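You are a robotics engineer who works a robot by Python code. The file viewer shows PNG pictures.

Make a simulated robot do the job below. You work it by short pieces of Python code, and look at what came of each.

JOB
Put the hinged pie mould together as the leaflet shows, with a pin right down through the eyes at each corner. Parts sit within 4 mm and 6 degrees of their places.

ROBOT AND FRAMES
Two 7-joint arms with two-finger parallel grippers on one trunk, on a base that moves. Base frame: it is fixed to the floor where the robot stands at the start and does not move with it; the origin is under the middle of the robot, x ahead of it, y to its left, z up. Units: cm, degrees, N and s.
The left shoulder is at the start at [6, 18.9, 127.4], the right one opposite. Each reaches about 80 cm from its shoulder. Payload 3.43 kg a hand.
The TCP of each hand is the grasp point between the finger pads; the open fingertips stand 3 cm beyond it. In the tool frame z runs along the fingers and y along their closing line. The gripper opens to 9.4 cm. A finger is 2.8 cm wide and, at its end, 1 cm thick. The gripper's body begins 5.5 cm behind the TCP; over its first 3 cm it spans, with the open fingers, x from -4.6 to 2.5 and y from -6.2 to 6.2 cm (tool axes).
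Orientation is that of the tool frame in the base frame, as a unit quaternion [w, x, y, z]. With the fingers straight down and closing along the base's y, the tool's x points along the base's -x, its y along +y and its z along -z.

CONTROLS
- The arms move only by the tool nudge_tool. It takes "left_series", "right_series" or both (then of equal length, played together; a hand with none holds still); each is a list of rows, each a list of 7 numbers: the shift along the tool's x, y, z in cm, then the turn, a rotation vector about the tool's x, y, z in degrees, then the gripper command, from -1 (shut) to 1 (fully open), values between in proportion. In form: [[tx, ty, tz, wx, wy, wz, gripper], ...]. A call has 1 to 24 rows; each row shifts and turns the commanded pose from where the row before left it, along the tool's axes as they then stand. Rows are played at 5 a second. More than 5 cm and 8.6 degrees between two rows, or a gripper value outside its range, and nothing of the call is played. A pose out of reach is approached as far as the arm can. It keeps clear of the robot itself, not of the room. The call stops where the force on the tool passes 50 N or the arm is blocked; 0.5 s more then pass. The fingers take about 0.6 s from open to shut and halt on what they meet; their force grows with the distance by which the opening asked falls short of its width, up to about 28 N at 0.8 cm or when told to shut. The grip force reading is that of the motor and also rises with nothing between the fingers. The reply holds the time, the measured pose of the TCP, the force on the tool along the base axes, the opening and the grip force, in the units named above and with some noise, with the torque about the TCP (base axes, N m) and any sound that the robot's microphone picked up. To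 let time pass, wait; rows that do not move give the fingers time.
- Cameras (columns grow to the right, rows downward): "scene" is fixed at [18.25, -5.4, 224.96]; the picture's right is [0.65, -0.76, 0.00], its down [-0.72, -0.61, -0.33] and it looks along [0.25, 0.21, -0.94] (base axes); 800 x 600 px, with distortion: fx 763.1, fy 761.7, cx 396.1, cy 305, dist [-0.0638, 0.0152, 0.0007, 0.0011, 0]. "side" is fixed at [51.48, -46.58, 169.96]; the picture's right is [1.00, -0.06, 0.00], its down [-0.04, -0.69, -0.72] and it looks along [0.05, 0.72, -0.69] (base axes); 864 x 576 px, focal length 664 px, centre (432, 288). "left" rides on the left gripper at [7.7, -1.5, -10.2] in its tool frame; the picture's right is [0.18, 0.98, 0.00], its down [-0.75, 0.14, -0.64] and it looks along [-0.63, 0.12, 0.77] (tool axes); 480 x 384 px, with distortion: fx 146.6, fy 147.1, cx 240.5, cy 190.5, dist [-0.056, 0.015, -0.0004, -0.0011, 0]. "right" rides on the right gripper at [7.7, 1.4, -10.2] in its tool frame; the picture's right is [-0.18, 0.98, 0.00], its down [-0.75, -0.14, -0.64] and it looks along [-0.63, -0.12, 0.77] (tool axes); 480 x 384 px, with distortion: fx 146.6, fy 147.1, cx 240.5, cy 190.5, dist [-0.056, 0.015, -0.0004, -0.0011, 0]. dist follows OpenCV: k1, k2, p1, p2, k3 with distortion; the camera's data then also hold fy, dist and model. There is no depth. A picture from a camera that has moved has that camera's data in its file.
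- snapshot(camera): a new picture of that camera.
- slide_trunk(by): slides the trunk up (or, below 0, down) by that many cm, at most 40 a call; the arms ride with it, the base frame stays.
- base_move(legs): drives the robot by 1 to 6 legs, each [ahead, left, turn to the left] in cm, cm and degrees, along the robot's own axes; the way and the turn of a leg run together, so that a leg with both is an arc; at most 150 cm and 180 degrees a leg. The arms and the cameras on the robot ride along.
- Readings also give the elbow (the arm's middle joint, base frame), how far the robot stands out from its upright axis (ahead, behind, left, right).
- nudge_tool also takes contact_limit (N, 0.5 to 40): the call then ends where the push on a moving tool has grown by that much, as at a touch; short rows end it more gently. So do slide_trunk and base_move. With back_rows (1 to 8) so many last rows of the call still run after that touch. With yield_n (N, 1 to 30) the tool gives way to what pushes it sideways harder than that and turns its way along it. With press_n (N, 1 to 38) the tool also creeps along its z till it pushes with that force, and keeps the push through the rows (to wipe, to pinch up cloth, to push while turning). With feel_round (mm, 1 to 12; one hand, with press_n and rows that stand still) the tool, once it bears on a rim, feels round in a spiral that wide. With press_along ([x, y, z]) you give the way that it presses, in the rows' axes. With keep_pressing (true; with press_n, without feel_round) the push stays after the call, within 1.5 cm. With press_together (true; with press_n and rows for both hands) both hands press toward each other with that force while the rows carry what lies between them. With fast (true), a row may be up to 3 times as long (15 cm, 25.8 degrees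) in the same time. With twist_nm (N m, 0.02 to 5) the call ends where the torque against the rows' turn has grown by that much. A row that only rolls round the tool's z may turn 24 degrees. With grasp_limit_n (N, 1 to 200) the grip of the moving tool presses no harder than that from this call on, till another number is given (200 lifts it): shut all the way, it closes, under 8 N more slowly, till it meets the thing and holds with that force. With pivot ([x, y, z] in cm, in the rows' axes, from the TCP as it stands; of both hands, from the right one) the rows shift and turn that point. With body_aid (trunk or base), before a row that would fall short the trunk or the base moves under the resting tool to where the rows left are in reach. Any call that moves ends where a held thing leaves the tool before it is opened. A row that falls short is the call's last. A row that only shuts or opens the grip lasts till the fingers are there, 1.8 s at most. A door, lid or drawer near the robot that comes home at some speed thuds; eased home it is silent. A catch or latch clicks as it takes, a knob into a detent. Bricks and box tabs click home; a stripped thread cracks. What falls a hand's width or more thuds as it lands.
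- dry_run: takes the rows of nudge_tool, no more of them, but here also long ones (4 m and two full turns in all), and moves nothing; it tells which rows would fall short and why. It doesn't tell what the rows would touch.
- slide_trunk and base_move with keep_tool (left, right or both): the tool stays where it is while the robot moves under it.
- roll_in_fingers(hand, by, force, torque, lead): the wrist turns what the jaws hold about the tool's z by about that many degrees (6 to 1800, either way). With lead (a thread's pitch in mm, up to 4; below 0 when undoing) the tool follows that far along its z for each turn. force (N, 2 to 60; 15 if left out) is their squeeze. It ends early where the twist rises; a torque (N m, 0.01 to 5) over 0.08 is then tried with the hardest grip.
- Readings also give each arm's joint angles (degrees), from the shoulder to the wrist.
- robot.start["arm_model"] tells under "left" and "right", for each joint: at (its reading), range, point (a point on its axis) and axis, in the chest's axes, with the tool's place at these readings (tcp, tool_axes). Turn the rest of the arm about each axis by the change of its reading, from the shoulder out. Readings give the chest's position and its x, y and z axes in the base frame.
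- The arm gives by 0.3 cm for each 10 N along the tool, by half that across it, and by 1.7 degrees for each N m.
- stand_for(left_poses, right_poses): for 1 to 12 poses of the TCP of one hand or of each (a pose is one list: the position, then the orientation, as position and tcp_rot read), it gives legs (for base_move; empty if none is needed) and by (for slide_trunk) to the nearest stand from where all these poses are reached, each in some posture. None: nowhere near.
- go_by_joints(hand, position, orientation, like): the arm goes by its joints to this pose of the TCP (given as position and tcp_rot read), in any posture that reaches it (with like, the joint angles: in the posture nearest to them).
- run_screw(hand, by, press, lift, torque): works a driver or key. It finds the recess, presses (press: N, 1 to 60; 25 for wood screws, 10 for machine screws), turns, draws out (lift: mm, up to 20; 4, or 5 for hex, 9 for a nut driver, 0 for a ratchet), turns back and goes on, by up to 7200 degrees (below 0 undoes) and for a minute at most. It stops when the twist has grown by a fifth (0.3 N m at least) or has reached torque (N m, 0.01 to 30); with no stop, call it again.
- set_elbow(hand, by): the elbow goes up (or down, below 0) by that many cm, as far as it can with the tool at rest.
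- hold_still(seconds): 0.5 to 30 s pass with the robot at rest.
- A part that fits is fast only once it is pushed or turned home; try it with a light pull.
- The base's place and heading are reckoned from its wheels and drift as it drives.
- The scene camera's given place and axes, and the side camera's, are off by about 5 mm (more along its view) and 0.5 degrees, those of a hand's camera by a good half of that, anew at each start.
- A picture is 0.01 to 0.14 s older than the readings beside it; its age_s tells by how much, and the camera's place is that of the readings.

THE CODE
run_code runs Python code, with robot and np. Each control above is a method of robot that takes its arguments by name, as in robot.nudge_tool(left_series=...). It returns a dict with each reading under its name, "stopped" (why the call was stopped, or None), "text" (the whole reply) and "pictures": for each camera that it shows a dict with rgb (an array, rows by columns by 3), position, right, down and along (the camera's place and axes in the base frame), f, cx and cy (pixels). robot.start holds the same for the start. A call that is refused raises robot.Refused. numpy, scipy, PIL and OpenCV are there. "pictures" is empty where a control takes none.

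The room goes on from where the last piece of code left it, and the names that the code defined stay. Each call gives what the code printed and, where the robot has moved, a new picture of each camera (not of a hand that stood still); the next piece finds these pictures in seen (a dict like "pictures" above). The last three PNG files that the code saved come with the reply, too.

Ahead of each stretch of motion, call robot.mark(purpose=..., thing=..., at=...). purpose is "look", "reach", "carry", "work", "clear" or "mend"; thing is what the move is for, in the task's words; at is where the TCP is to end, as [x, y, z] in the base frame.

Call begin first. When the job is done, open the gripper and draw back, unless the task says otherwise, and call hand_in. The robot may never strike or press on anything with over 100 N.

Request:
begin()

```text
The code runs in /workdir/runs/start0.
t: 0.0
left_position: [23.81, 49.98, 117.07]
left_tcp_rot: [0.0, 0.001, 1.0, -0.001]
left_ft_force: [-0.1, 0.2, 0.1]
left_wrist_torque: [0.0, -0.02, 0.02]
left_opening: 9.4
left_grip_force: 0.1
left_joint angles: [60.2, 24.0, -3.7, 118.3, 0.0, 41.4, -60.2]
left_elbow: [13.49, 32.46, 155.94]
right_position: [31.56, -15.02, 117.92]
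right_tcp_rot: [0.0, 0.0, 1.0, -0.001]
right_ft_force: [-0.2, 0.0, -0.2]
right_wrist_torque: [0.02, 0.01, 0.0]
right_opening: 9.41
right_grip_force: 0.0
right_joint angles: [-8.6, -0.8, 14.2, 129.8, 0.0, 36.8, 8.6]
right_elbow: [12.57, -17.73, 158.08]
trunk travel left (down, up): [-84.6, 14.4]
robot x, y, heading: [0.1, -0.04, -0.1]
stands out: [36.3, 23.0, 56.2, 26.2]
chest position: [0.15, 0.05, 127.46]
chest axes: [[1.0, 0.0, -0.0006], [0.0, 1.0, -0.001], [0.0006, 0.001, 1.0]]
at 0 s; pictures: scene, right, left, side
```

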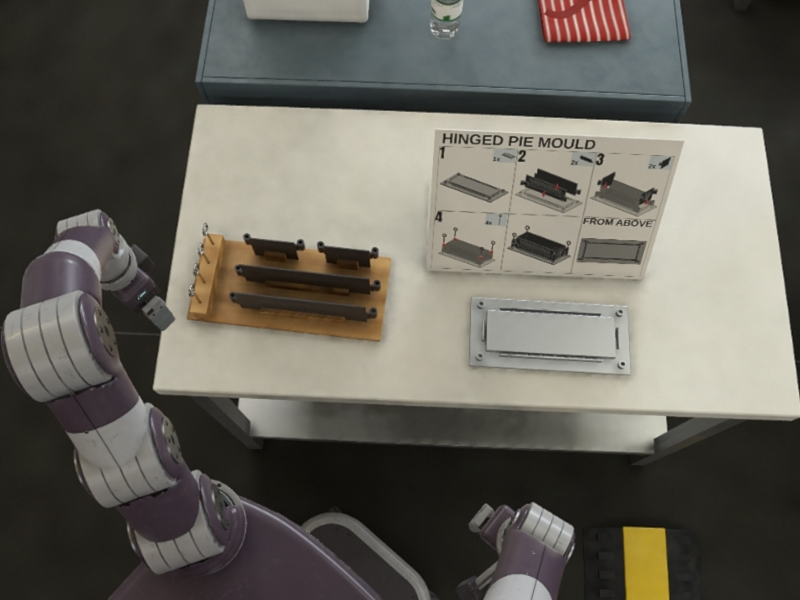

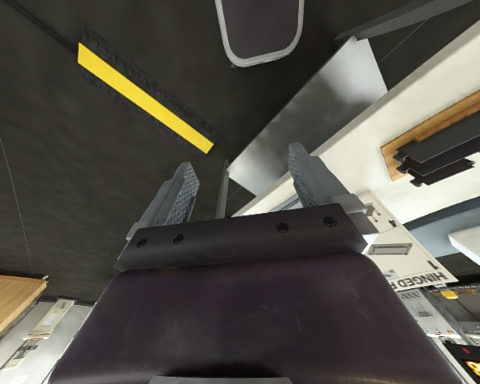

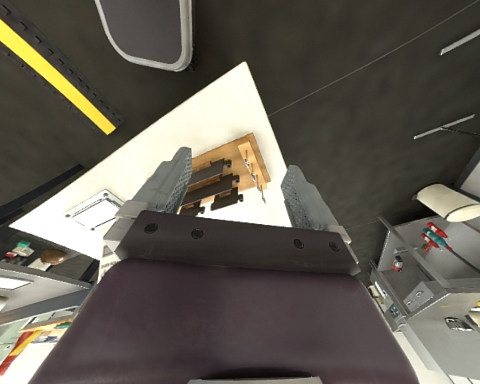

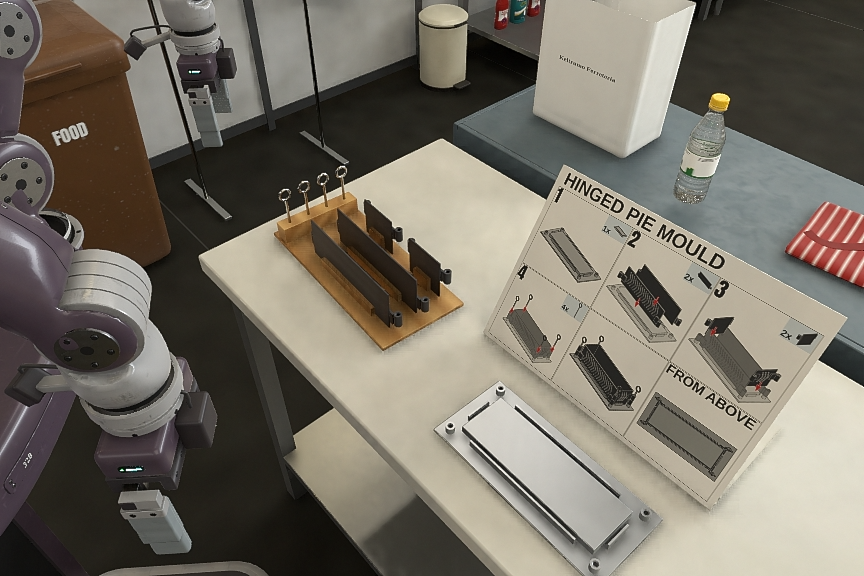

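```python
from PIL import Image
import cv2, json
S=robot.start
print(S.keys())
for k,v in S['pictures'].items():
    print(k,{a:b for a,b in v.items() if a!='rgb'})
print(S['arm_model'])
def crop(p,box,sc,name):
    im=Image.fromarray(p['rgb'] if isinstance(p,dict) else p).crop(box)
    im=im.resize((int(im.width*sc),int(im.height*sc)),Image.BICUBIC); im.save(name)
P0=S['pictures']
crop(P0['side'],(480,150,860,520),3.5,'a.png')
crop(P0['side'],(260,150,480,360),6,'b.png')
crop(P0['scene'],(415,120,695,290),5,'c.png')
```

```text
dict_keys(['stopped', 'text', 't', 'left_position', 'left_tcp_rot', 'left_ft_force', 'left_wrist_torque', 'left_opening', 'left_grip_force', 'left_joint angles', 'left_elbow', 'right_position', 'right_tcp_rot', 'right_ft_force', 'right_wrist_torque', 'right_opening', 'right_grip_force', 'right_joint angles', 'right_elbow', 'trunk travel left (down, up)', 'robot x, y, heading', 'stands out', 'chest position', 'chest axes', 'pictures', 'arm_model'])
scene {'position': array([ 18.25,  -5.4 , 224.96]), 'right': array([ 0.6481, -0.7616,  0.    ]), 'down': array([-0.7185, -0.6114, -0.3317]), 'along': array([ 0.2526,  0.215 , -0.9434]), 'f': 763.1, 'cx': 396.1, 'cy': 305.0, 'fy': 761.7, 'dist': array([-0.0638,  0.0152,  0.0007,  0.0011,  0.    ]), 'model': 'radial', 'age_s': 0.018}
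right {'position': array([ 23.93, -13.49, 128.02]), 'right': array([ 1.844e-01,  9.828e-01, -3.000e-04]), 'down': array([ 0.7533, -0.1411,  0.6423]), 'along': array([ 0.6313, -0.1186, -0.7665]), 'f': 146.6, 'cx': 240.5, 'cy': 190.5, 'fy': 147.1, 'dist': array([-0.056 ,  0.015 , -0.0004, -0.0011,  0.    ]), 'model': 'radial', 'age_s': 0.037}
left {'position': array([ 16.02,  48.5 , 127.32]), 'right': array([-1.839e-01,  9.829e-01, -5.000e-04]), 'down': array([0.7541, 0.1414, 0.6414]), 'along': array([ 0.6305,  0.1176, -0.7672]), 'f': 146.6, 'cx': 240.5, 'cy': 190.5, 'fy': 147.1, 'dist': array([-0.056 ,  0.015 , -0.0004, -0.0011,  0.    ]), 'model': 'radial', 'age_s': 0.02}
side {'position': array([ 51.48, -46.58, 169.96]), 'right': array([ 0.9979, -0.0643,  0.    ]), 'down': array([-0.0445, -0.69  , -0.7224]), 'along': array([ 0.0465,  0.7209, -0.6914]), 'f': 663.5, 'cx': 432.0, 'cy': 288.0, 'age_s': 0.048}
{'left': {'at': [60.16, 24.03, -3.71, 118.26, -0.01, 41.41, -60.16], 'range': [[-129.0, 129.0], [-18.0, 155.0], [-26.0, 95.0], [2.0, 147.0], [-164.0, 164.0], [-115.0, 55.0], [-172.0, 172.0]], 'point': [[5.93, 18.77, -9.94], [5.92, 18.76, 0.06], [9.13, 24.35, 14.57], [13.48, 31.95, 28.26], [17.63, 39.17, 24.07], [23.69, 49.74, 10.29], [23.7, 49.75, 3.29]], 'axis': [[-0.0006, -0.001, 1.0], [-0.8674, 0.4976, 0.0], [-0.8674, 0.4976, 0.0], [-0.8674, 0.4976, 0.0], [-0.3296, -0.5745, 0.7492], [-0.8674, 0.4976, 0.0], [-0.0006, -0.001, 1.0]], 'slides': [False, False, False, False, False, False, False], 'tcp': [23.7, 49.76, -10.21], 'tool_axes': [[-1.0, 0.0, -0.0006], [0.0, 1.0, 0.001], [0.0006, 0.001, -1.0]]}, 'right': {'at': [-8.55, -0.85, 14.24, 129.82, 0.0, 36.79, 8.55], 'range': [[-129.0, 129.0], [-18.0, 155.0], [-26.0, 95.0], [2.0, 147.0], [-164.0, 164.0], [-115.0, 55.0],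 [-172.0, 172.0]], 'point': [[5.93, -19.0, -9.97], [5.92, -19.01, 0.03], [5.68, -19.06, 15.9], [12.65, -18.02, 30.55], [20.52, -16.83, 25.7], [31.42, -15.18, 10.97], [31.43, -15.17, 3.97]], 'axis': [[0.0006, 0.001, -1.0], [-0.1487, 0.9889, 0.0009], [-0.1487, 0.9889, 0.0009], [-0.1487, 0.9889, 0.0009], [0.5927, 0.0898, -0.8004], [-0.1488, 0.9889, 0.0008], [0.0006, 0.0009, -1.0]], 'slides': [False, False, False, False, False, False, False], 'tcp': [31.43, -15.16, -9.53], 'tool_axes': [[-1.0, -0.0001, -0.0006], [-0.0001, 1.0, 0.0009], [0.0006, 0.0009, -1.0]]}}
at 0 s; pictures: a.png, b.png, c.png
```

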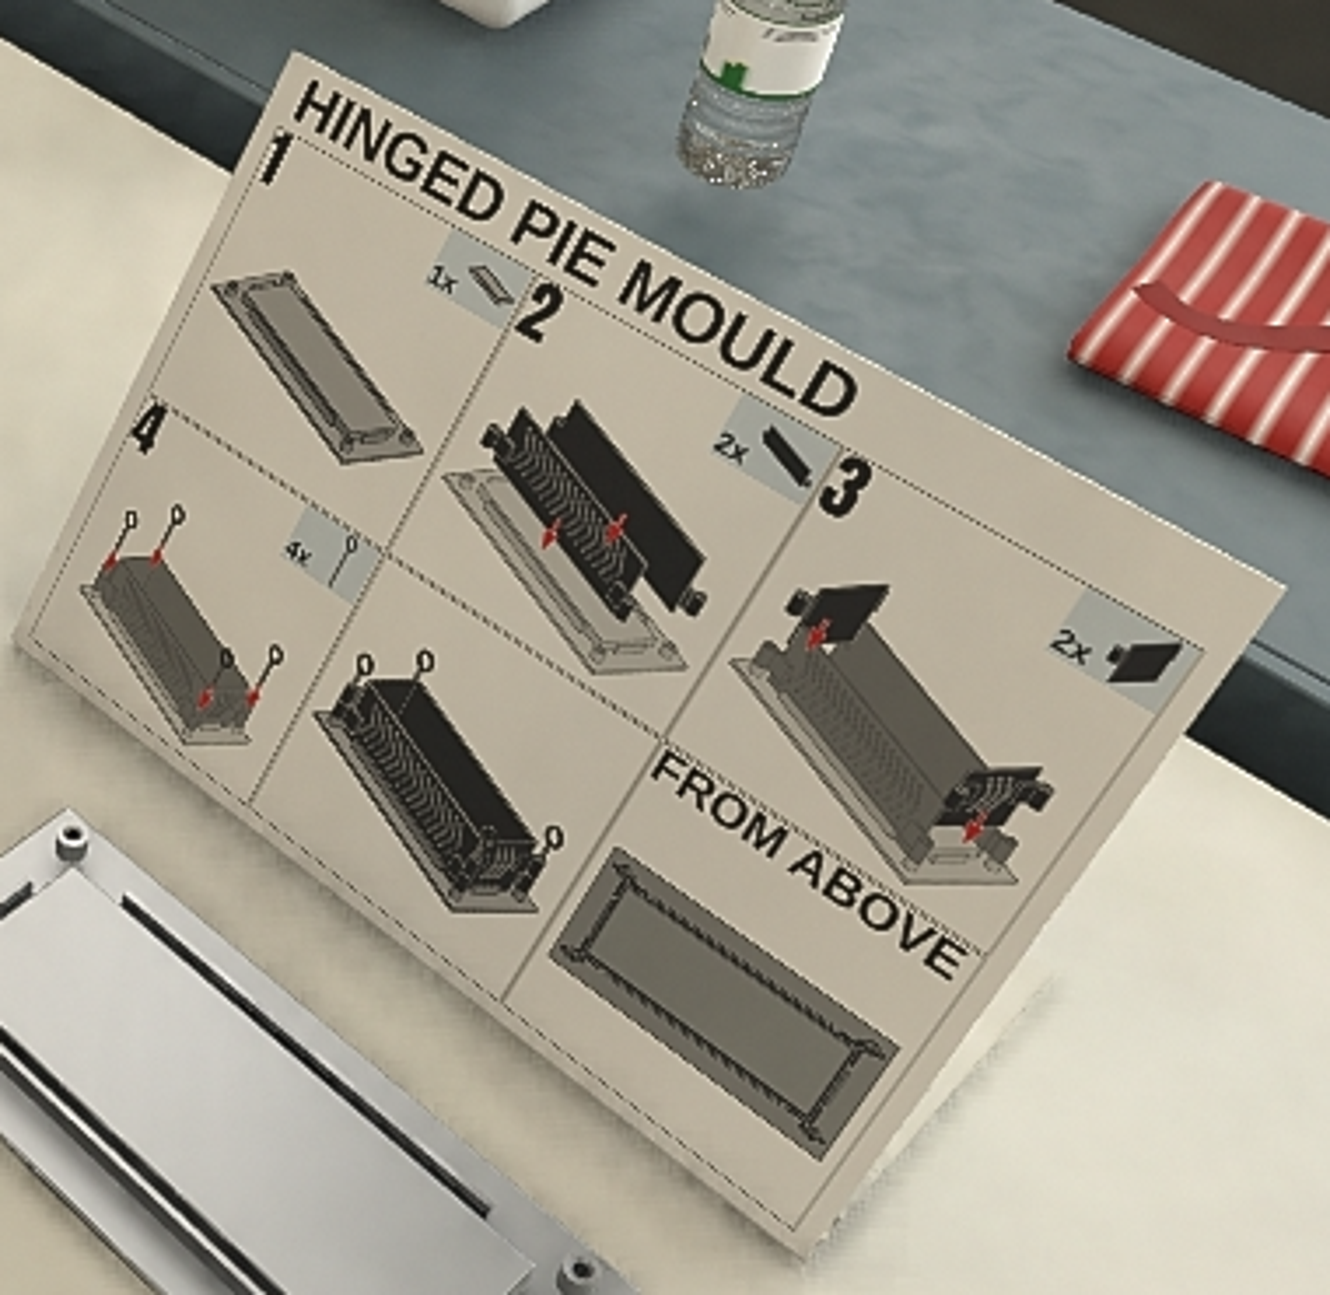

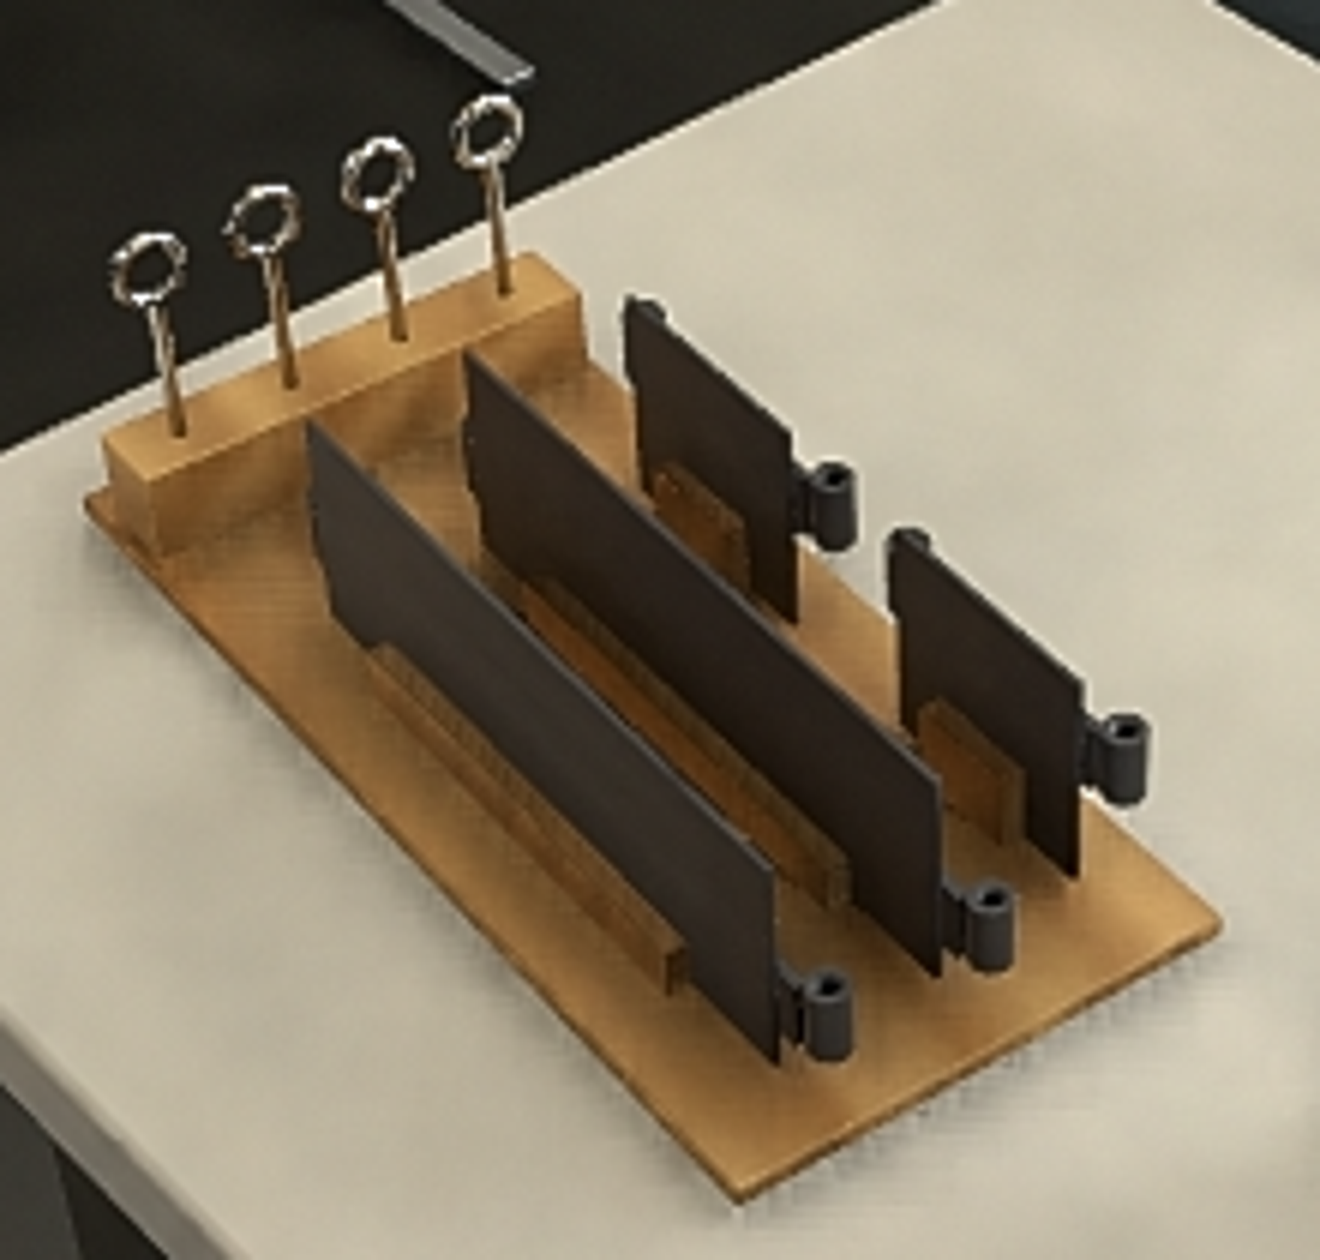

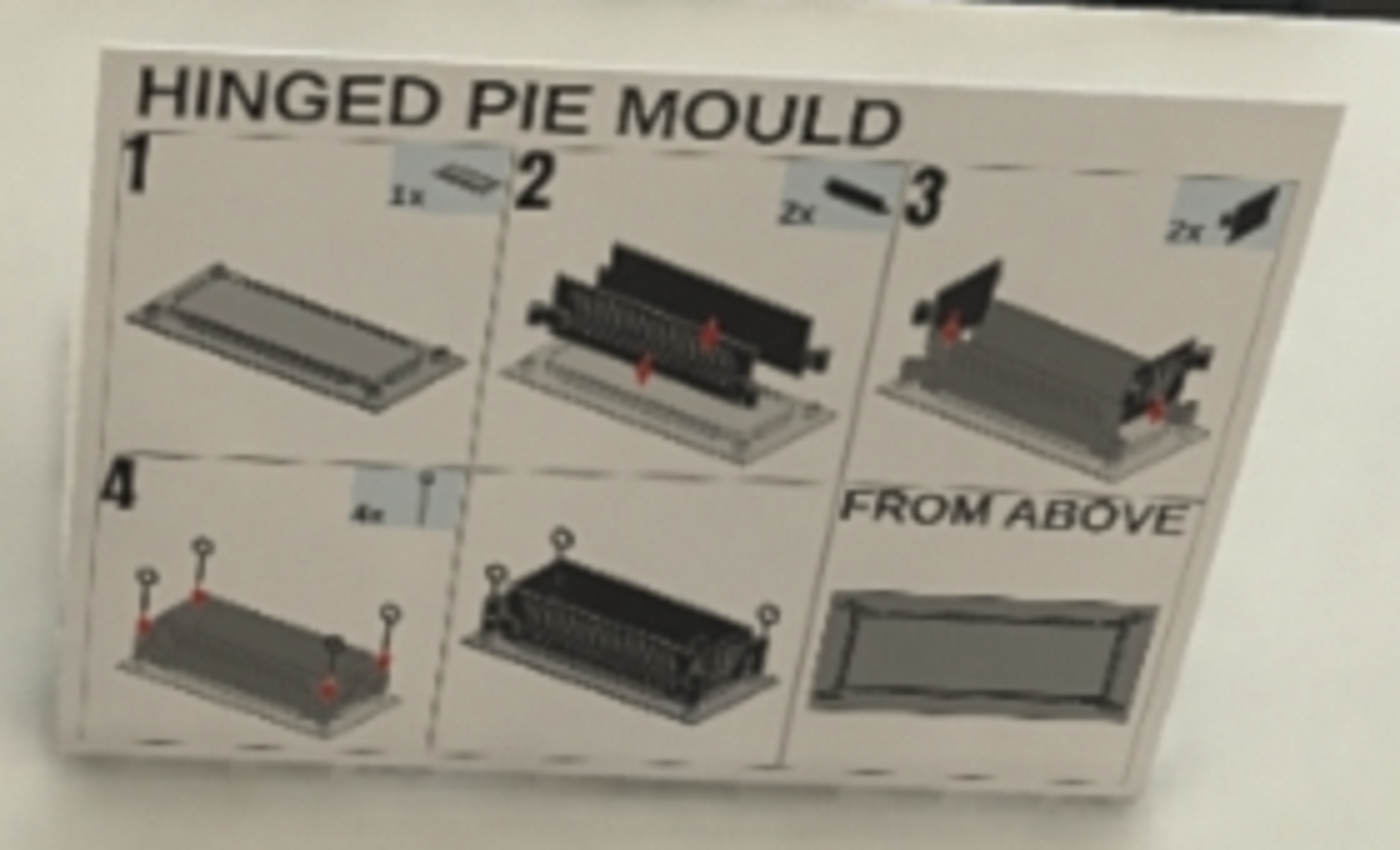

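```python
def avg(cam,n=8):
    ps=[robot.snapshot(camera=cam)['pictures'][cam] for i in range(n)]
    p=dict(ps[-1]); a=np.mean([q['rgb'].astype(np.float32) for q in ps],0)
    p['f32']=a; p['rgb']=a.round().clip(0,255).astype(np.uint8); return p
A={c:avg(c,10) for c in ['scene','side','left','right']}
crop(A['side'],(420,370,680,576),6,'a.png')
crop(A['scene'],(455,280,645,390),8,'b.png')
crop(A['scene'],(175,210,405,350),7,'c.png')
print(robot.snapshot(camera='side')['text'])
```

```text
taken
at 0 s; pictures: a.png, b.png, c.png
```

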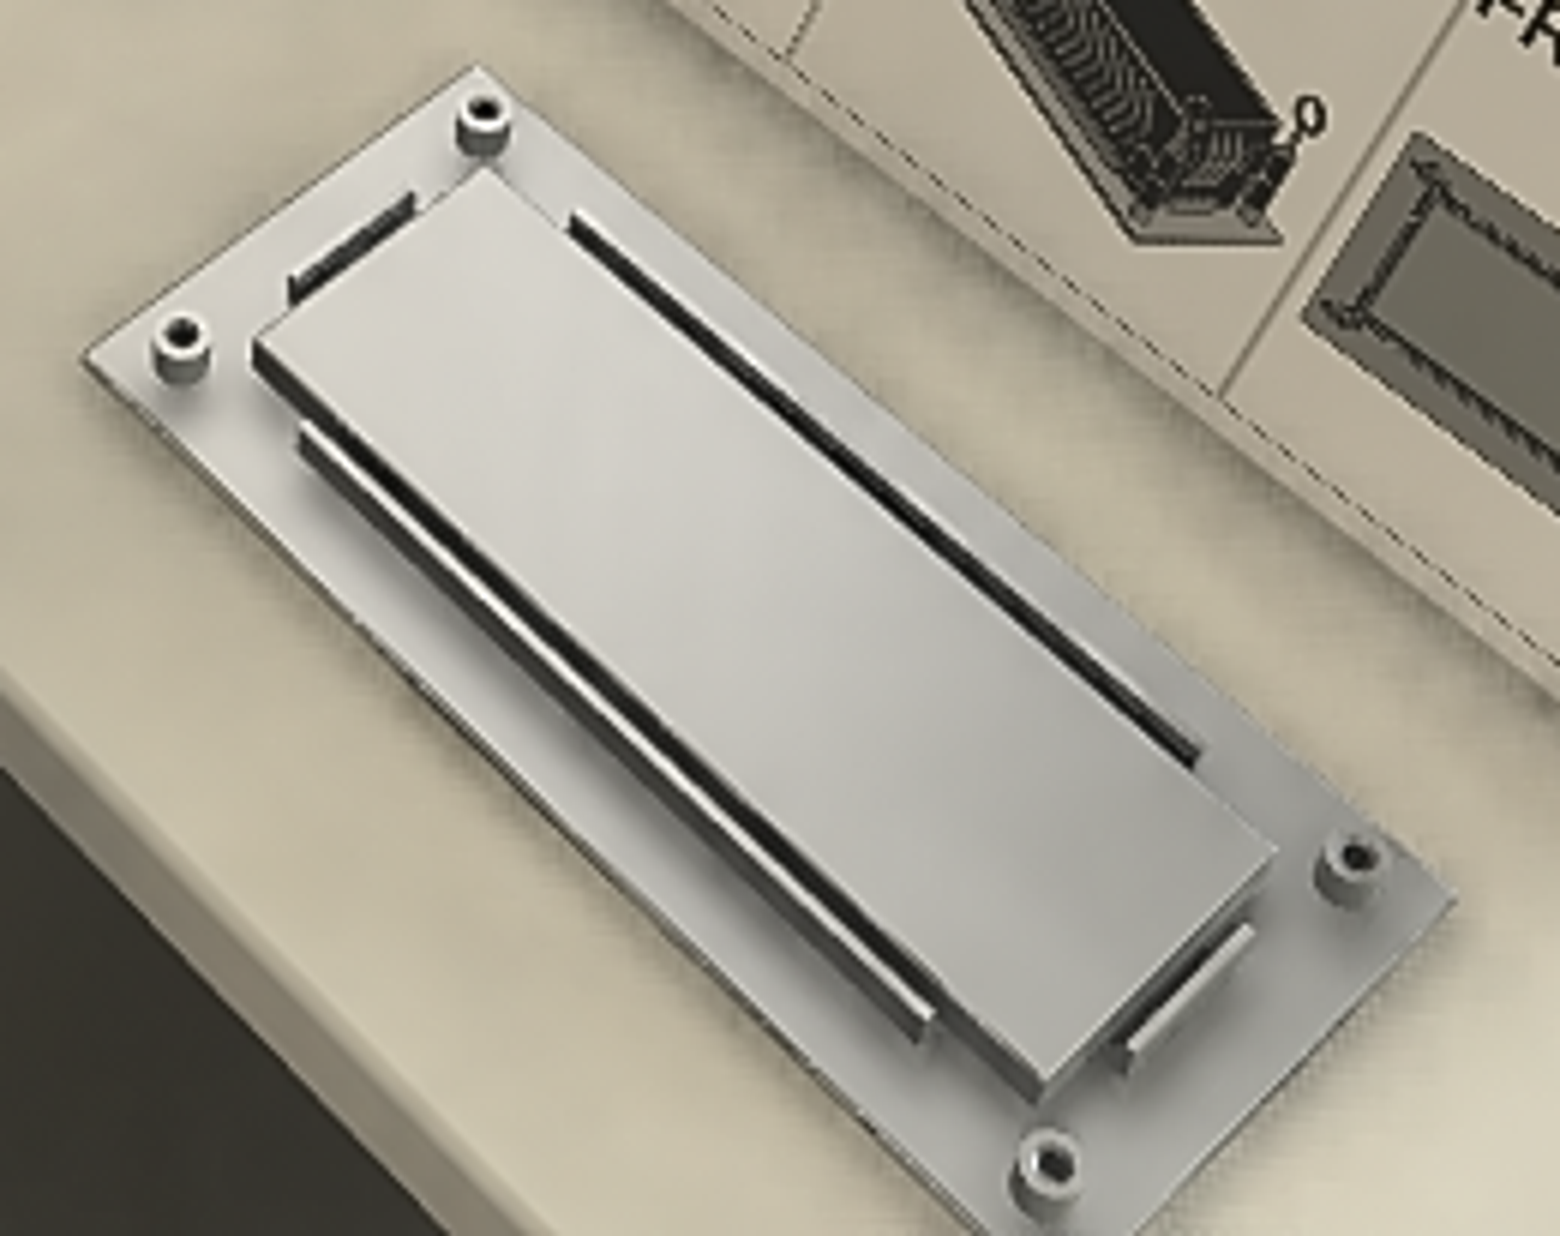

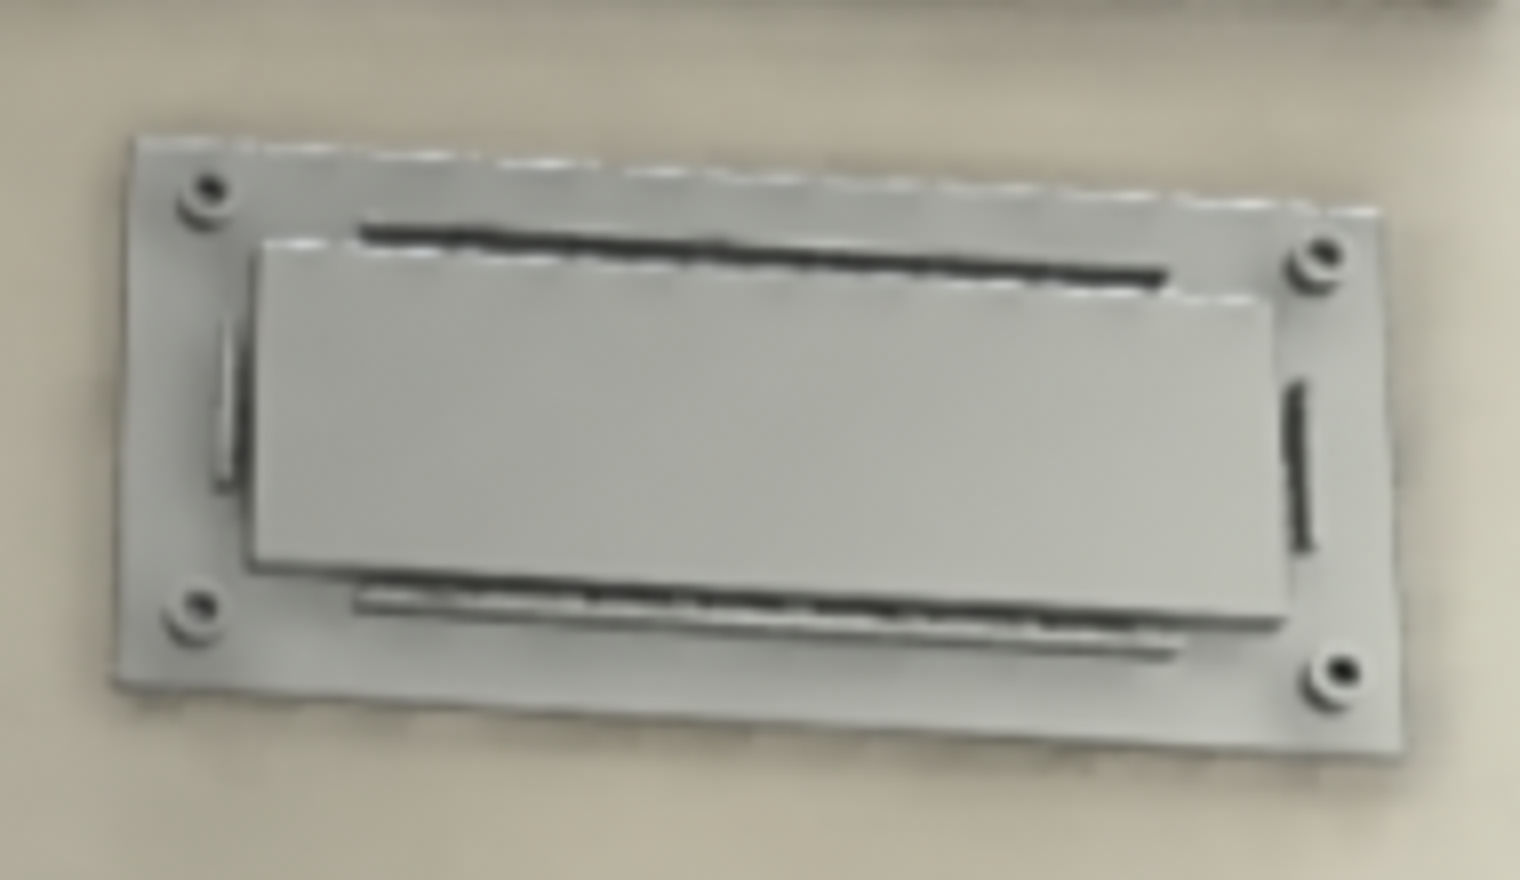

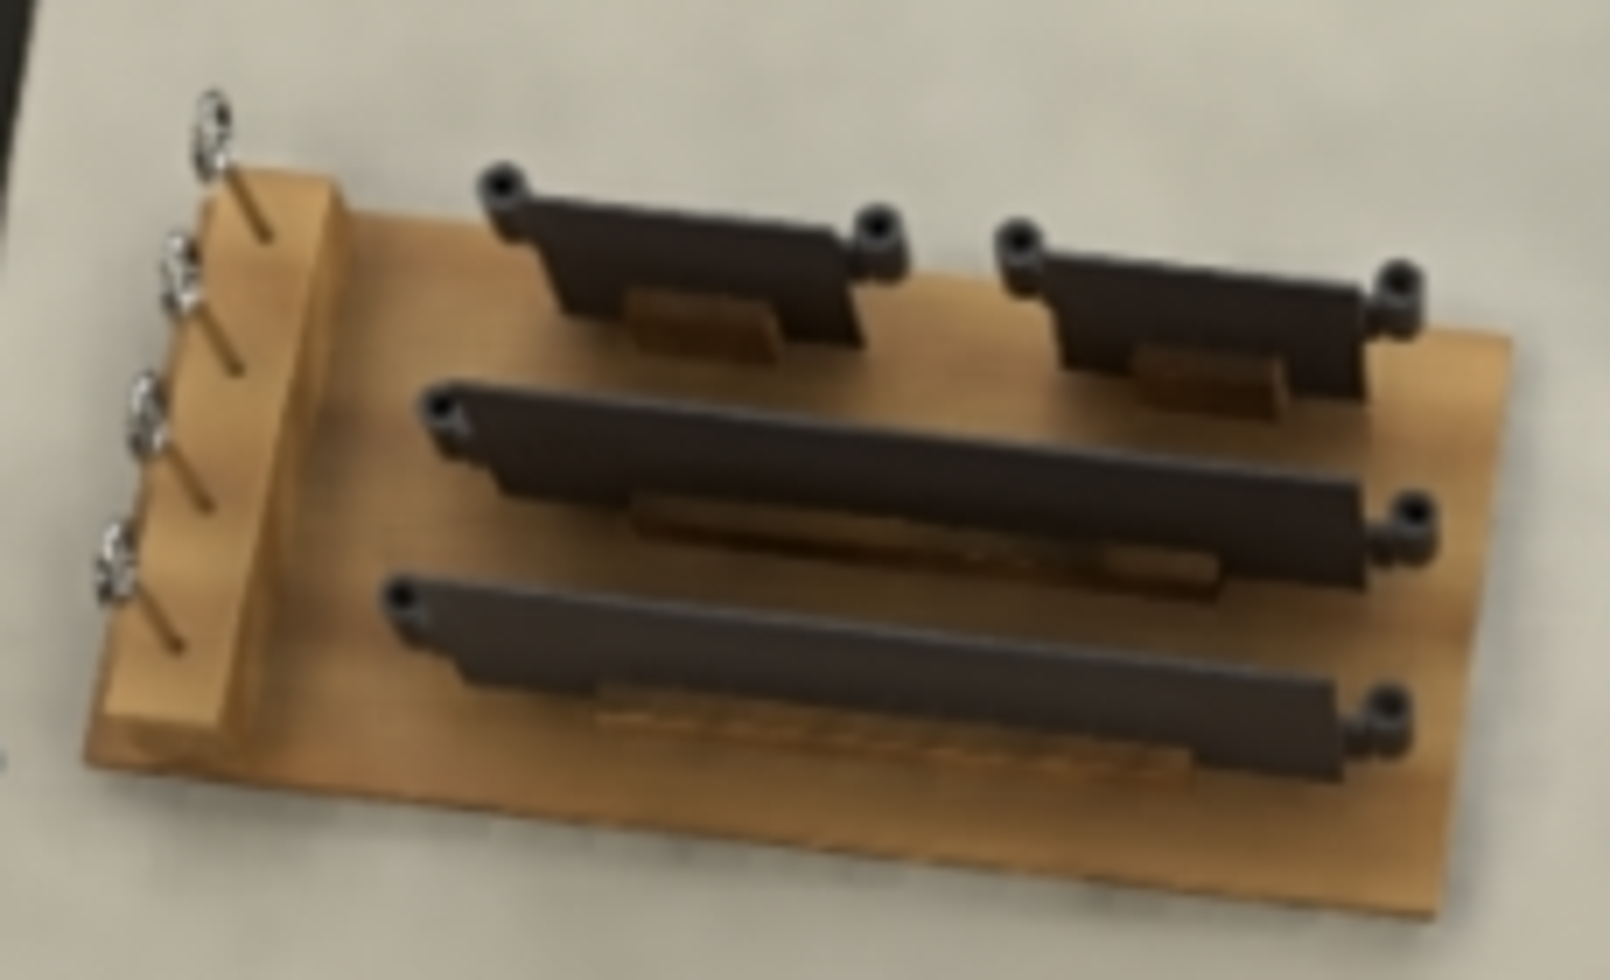

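```python
from scipy.spatial.transform import Rotation as Rot
from scipy.optimize import least_squares
np.set_printoptions(precision=3,suppress=True,linewidth=160)
def camR(p):
    R=np.array([p['right'],p['down'],p['along']]).T
    u,s,vt=np.linalg.svd(R); return u@vt
def proj(p,X):
    X=np.atleast_2d(np.asarray(X,float)); c=(X-p['position'])@camR(p)
    x=c[:,0]/c[:,2]; y=c[:,1]/c[:,2]
    if p.get('dist') is not None:
        k1,k2,p1,p2,k3=p['dist']; r2=x*x+y*y; g=1+k1*r2+k2*r2*r2+k3*r2**3
        x,y=x*g+2*p1*x*y+p2*(r2+2*x*x), y*g+p1*(r2+2*y*y)+2*p2*x*y
    return np.stack([p['f']*x+p['cx'],p.get('fy',p['f'])*y+p['cy']],1)
def ray(p,uv):
    xd=(uv[0]-p['cx'])/p['f']; yd=(uv[1]-p['cy'])/p.get('fy',p['f']); x,y=xd,yd
    if p.get('dist') is not None:
        k1,k2,p1,p2,k3=p['dist']
        for i in range(30):
            r2=x*x+y*y; g=1+k1*r2+k2*r2*r2+k3*r2**3
            x,y=(xd-2*p1*x*y-p2*(r2+2*x*x))/g,(yd-p1*(r2+2*y*y)-2*p2*x*y)/g
    d=camR(p)@np.array([x,y,1]); return d/np.linalg.norm(d)
def tri(obs):
    M=np.zeros((3,3)); b=np.zeros(3)
    for p,uv in obs:
        d=ray(p,uv); Q=np.eye(3)-np.outer(d,d); M+=Q; b+=Q@p['position']
    X=np.linalg.solve(M,b)
    return X,[np.round(proj(p,X)[0]-uv,2) for p,uv in obs]
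def onz(p,uv,z):
    d=ray(p,uv); return p['position']+d*(z-p['position'][2])/d[2]
def cu(o,sc): return lambda u,v: np.array([o[0]+u/sc,o[1]+v/sc])
sa=cu((420,370),6); sb=cu((455,280),8); sc_=cu((175,210),7); sr=cu((260,150),6); sl=cu((480,150),3.5); cl=cu((415,120),5)
pairs={
'sockFL':(sa(485,108),sb(210,187)),'sockNL':(sa(182,333),sb(200,606)),'sockFR':(sa(1358,856),sb(1324,254)),'sockNR':(sa(1053,1164),sb(1343,670)),
'platFL':(sa(487,166),sb(261,241)),'platNL':(sa(254,339),sb(254,558)),'platFR':(sa(1278,849),sb(1272,298)),'platNR':(sa(1044,1078),sb(1288,617)),
'baseFL':(sa(478,63),sb(134,138)),'baseNL':(sa(81,356),sb(116,682)),'baseFR':(sa(1458,898),sb(1381,208)),
'eyeL1R':(sr(829,986),sc_(1390,703)),'eyeL2R':(sr(991,897),sc_(1416,511)),'eyeS1R':(sr(835,475),sc_(877,225)),'eyeS2R':(sr(1126,728),sc_(1402,280)),
'L1topR':(sr(771,870),sc_(1335,680)),'L1topL':(sr(311,419),sc_(420,575)),'L2topR':(sr(938,777),sc_(1362,482)),'L2topL':(sr(467,347),sc_(457,383)),
'L1botR':(sr(778,1066),sc_(1342,781)),'L2botR':(sr(938,979),sc_(1366,592)),
'S1topR':(sr(790,430),sc_(836,231)),'S2topR':(sr(1082,682),sc_(1362,287)),'S1botR':(sr(797,626),sc_(864,349)),'S2botR':(sr(1076,881),sc_(1366,402)),
'rackNR':(sr(738,1190),sc_(1437,912)),'rackFR':(sr(1222,918),sc_(1513,338)),'rackNL':(sr(84,500),sc_(84,762)),
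'pin1b':(sr(179,435),sc_(180,650)),'pin2b':(sr(291,387),sc_(210,510)),'pin3b':(sr(399,340),sc_(239,373)),'pin4b':(sr(505,294),sc_(269,241)),
'pin1r':(sr(149,269),sc_(115,563)),'pin2r':(sr(264,221),sc_(146,415)),'pin3r':(sr(378,174),sc_(179,273)),'pin4r':(sr(488,131),sc_(212,135)),
'leafTL':(sl(294,52),cl(102,48)),'leafTR':(sl(1287,588),cl(1347,104)),'leafBL':(sl(12,640),cl(57,752)),'leafBR':(sl(803,1258),cl(1136,797)),
}
T={}
for k,(a,b) in pairs.items():
    X,e=tri([(A['side'],a),(A['scene'],b)]); T[k]=X; print(k,X,e)
```

```text
sockFL [65.152 13.399 90.977] [array([-2.91,  1.49]), array([ 1.06, -2.38])]
sockNL [57.098  7.342 90.846] [array([-3.22,  1.77]), array([ 0.97, -2.67])]
sockFR [80.702 -7.501 91.172] [array([-3.88,  1.64]), array([ 1.42, -2.46])]
sockNR [ 72.73  -13.547  91.103] [array([-3.91,  1.94]), array([ 1.2, -2.6])]
platFL [64.939 11.692 90.882] [array([-3.15,  1.61]), array([ 1.12, -2.55])]
platNL [58.792  7.101 90.809] [array([-3.14,  1.71]), array([ 0.97, -2.58])]
platFR [79.092 -7.184 91.045] [array([-3.96,  1.72]), array([ 1.43, -2.56])]
platNR [ 72.923 -11.856  91.207] [array([-4.01,  1.97]), array([ 1.26, -2.68])]
baseFL [65.363 15.688 89.838] [array([-2.93,  1.49]), array([ 1.08, -2.42])]
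baseNL [54.783  7.813 89.459] [array([-2.92,  1.64]), array([ 0.84, -2.46])]
baseFR [83.077 -7.911 89.881] [array([-3.53,  1.44]), array([ 1.32, -2.2 ])]
eyeL1R [50.428 27.181 93.461] [array([-2.43,  1.3 ]), array([ 0.84, -2.26])]
eyeL2R [54.908 30.135 93.588] [array([-2.45,  1.29]), array([ 0.92, -2.26])]
eyeS1R [51.169 45.661 96.008] [array([-2.39,  1.25]), array([ 0.99, -2.38])]
eyeS2R [58.885 33.984 96.091] [array([-2.3 ,  1.19]), array([ 0.94, -2.12])]
L1topR [49.06  27.689 97.366] [array([-2.56,  1.36]), array([ 0.89, -2.38])]
L1topL [35.94  47.295 97.628] [array([-2.06,  1.07]), array([ 0.74, -2.15])]
L2topR [53.525 30.626 97.657] [array([-2.69,  1.41]), array([ 1.02, -2.5 ])]
L2topL [40.372 50.212 97.831] [array([-2.25,  1.17]), array([ 0.87, -2.35])]
L1botR [48.86  27.619 89.92 ] [array([-2.76,  1.48]), array([ 0.92, -2.58])]
L2botR [53.358 30.659 89.893] [array([-2.81,  1.48]), array([ 1.03, -2.62])]
S1topR [49.915 45.682 97.735] [array([-2.41,  1.26]), array([ 0.99, -2.41])]
S2topR [57.629 34.192 97.64 ] [array([-2.59,  1.34]), array([ 1.06, -2.4 ])]
S1botR [49.757 45.773 90.065] [array([-2.59,  1.35]), array([ 1.03, -2.58])]
S2botR [57.499 34.258 89.955] [array([-2.64,  1.37]), array([ 1.04, -2.45])]
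rackNR [47.739 23.336 89.789] [array([-2.68,  1.46]), array([ 0.84, -2.48])]
rackFR [61.506 32.391 90.07 ] [array([-2.66,  1.36]), array([ 1.08, -2.41])]
rackNL [27.327 53.712 89.806] [array([-2.13,  1.09]), array([ 0.72, -2.29])]
pin1b [30.941 52.519 93.18 ] [array([-2.11,  1.08]), array([ 0.74, -2.25])]
pin2b [34.25  54.707 93.212] [array([-2.07,  1.06]), array([ 0.77, -2.21])]
pin3b [37.533 56.887 93.264] [array([-2.01,  1.04]), array([ 0.79, -2.16])]
pin4b [40.815 58.974 93.371] [array([-2.14,  1.11]), array([ 0.88, -2.3 ])]
pin1r [30.936 52.76  99.304] [array([-2.13,  1.08]), array([ 0.77, -2.28])]
pin2r [34.246 54.999 99.349] [array([-1.87,  0.96]), array([ 0.71, -2.02])]
pin3r [37.582 57.127 99.45 ] [array([-1.92,  0.99]), array([ 0.77, -2.07])]
pin4r [40.894 59.255 99.459] [array([-1.88,  0.98]), array([ 0.79, -2.03])]
leafTL [ 75.755  34.693 115.586] [array([-2.49,  1.26]), array([ 1.28, -2.05])]
leafTR [100.955   1.754 115.912] [array([-3.78,  1.11]), array([ 1.77, -1.7 ])]
leafBL [64.093 25.73  89.669] [array([-2.78,  1.42]), array([ 1.1 , -2.42])]
leafBR [89.356 -6.999 90.045] [array([-4.04,  1.44]), array([ 1.61, -2.34])]
at 0 s; pictures: none, as the robot has not moved
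```

```python
p=A['scene']
ang=np.radians(36.7); U=np.array([np.cos(ang),np.sin(ang),0]); V=np.array([-np.sin(ang),np.cos(ang),0])
def uv(X): return np.round([X@U,X@V,X[2]],1)
for n,px,z in [('tabNL',(154,388),89.3),('tabN',(799,416),89.3),('tabFL',(197,104),89.3),('tabFR',(762,128),89.3),('rampFL',(585,528),0),('rampFR',(697,530),0),('rampL',(584,599),0),('rampY',(624,527),5)]:
    X=onz(p,px,z); print(n,X,uv(X))
def gam(p,g=0.5): return (255*(p['rgb']/255.)**g).astype(np.uint8)
crop(gam(A['scene']),(130,370,800,600),2.3,'a.png')
crop(gam(A['right'],0.6),(0,0,480,300),3,'b.png')
crop(gam(A['left'],0.6),(0,0,480,300),3,'c.png')
```

```text
tabNL [13.61  48.803 89.3  ] [40.1 31.  89.3]
tabN [ 85.786 -44.256  89.3  ] [ 42.3 -86.8  89.3]
tabFL [61.611 86.422 89.3  ] [101.   32.5  89.3]
tabFR [134.053  -7.208  89.3  ] [103.2 -85.9  89.3]
rampFL [ 61.942 -38.972   0.   ] [ 26.4 -68.3   0. ]
rampFR [ 82.213 -64.14    0.   ] [  27.6 -100.6    0. ]
rampL [ 46.221 -50.133   0.   ] [  7.1 -67.8   0. ]
rampY [ 68.234 -46.483   5.   ] [ 26.9 -78.    5. ]
at 0 s; pictures: a.png, b.png, c.png
```

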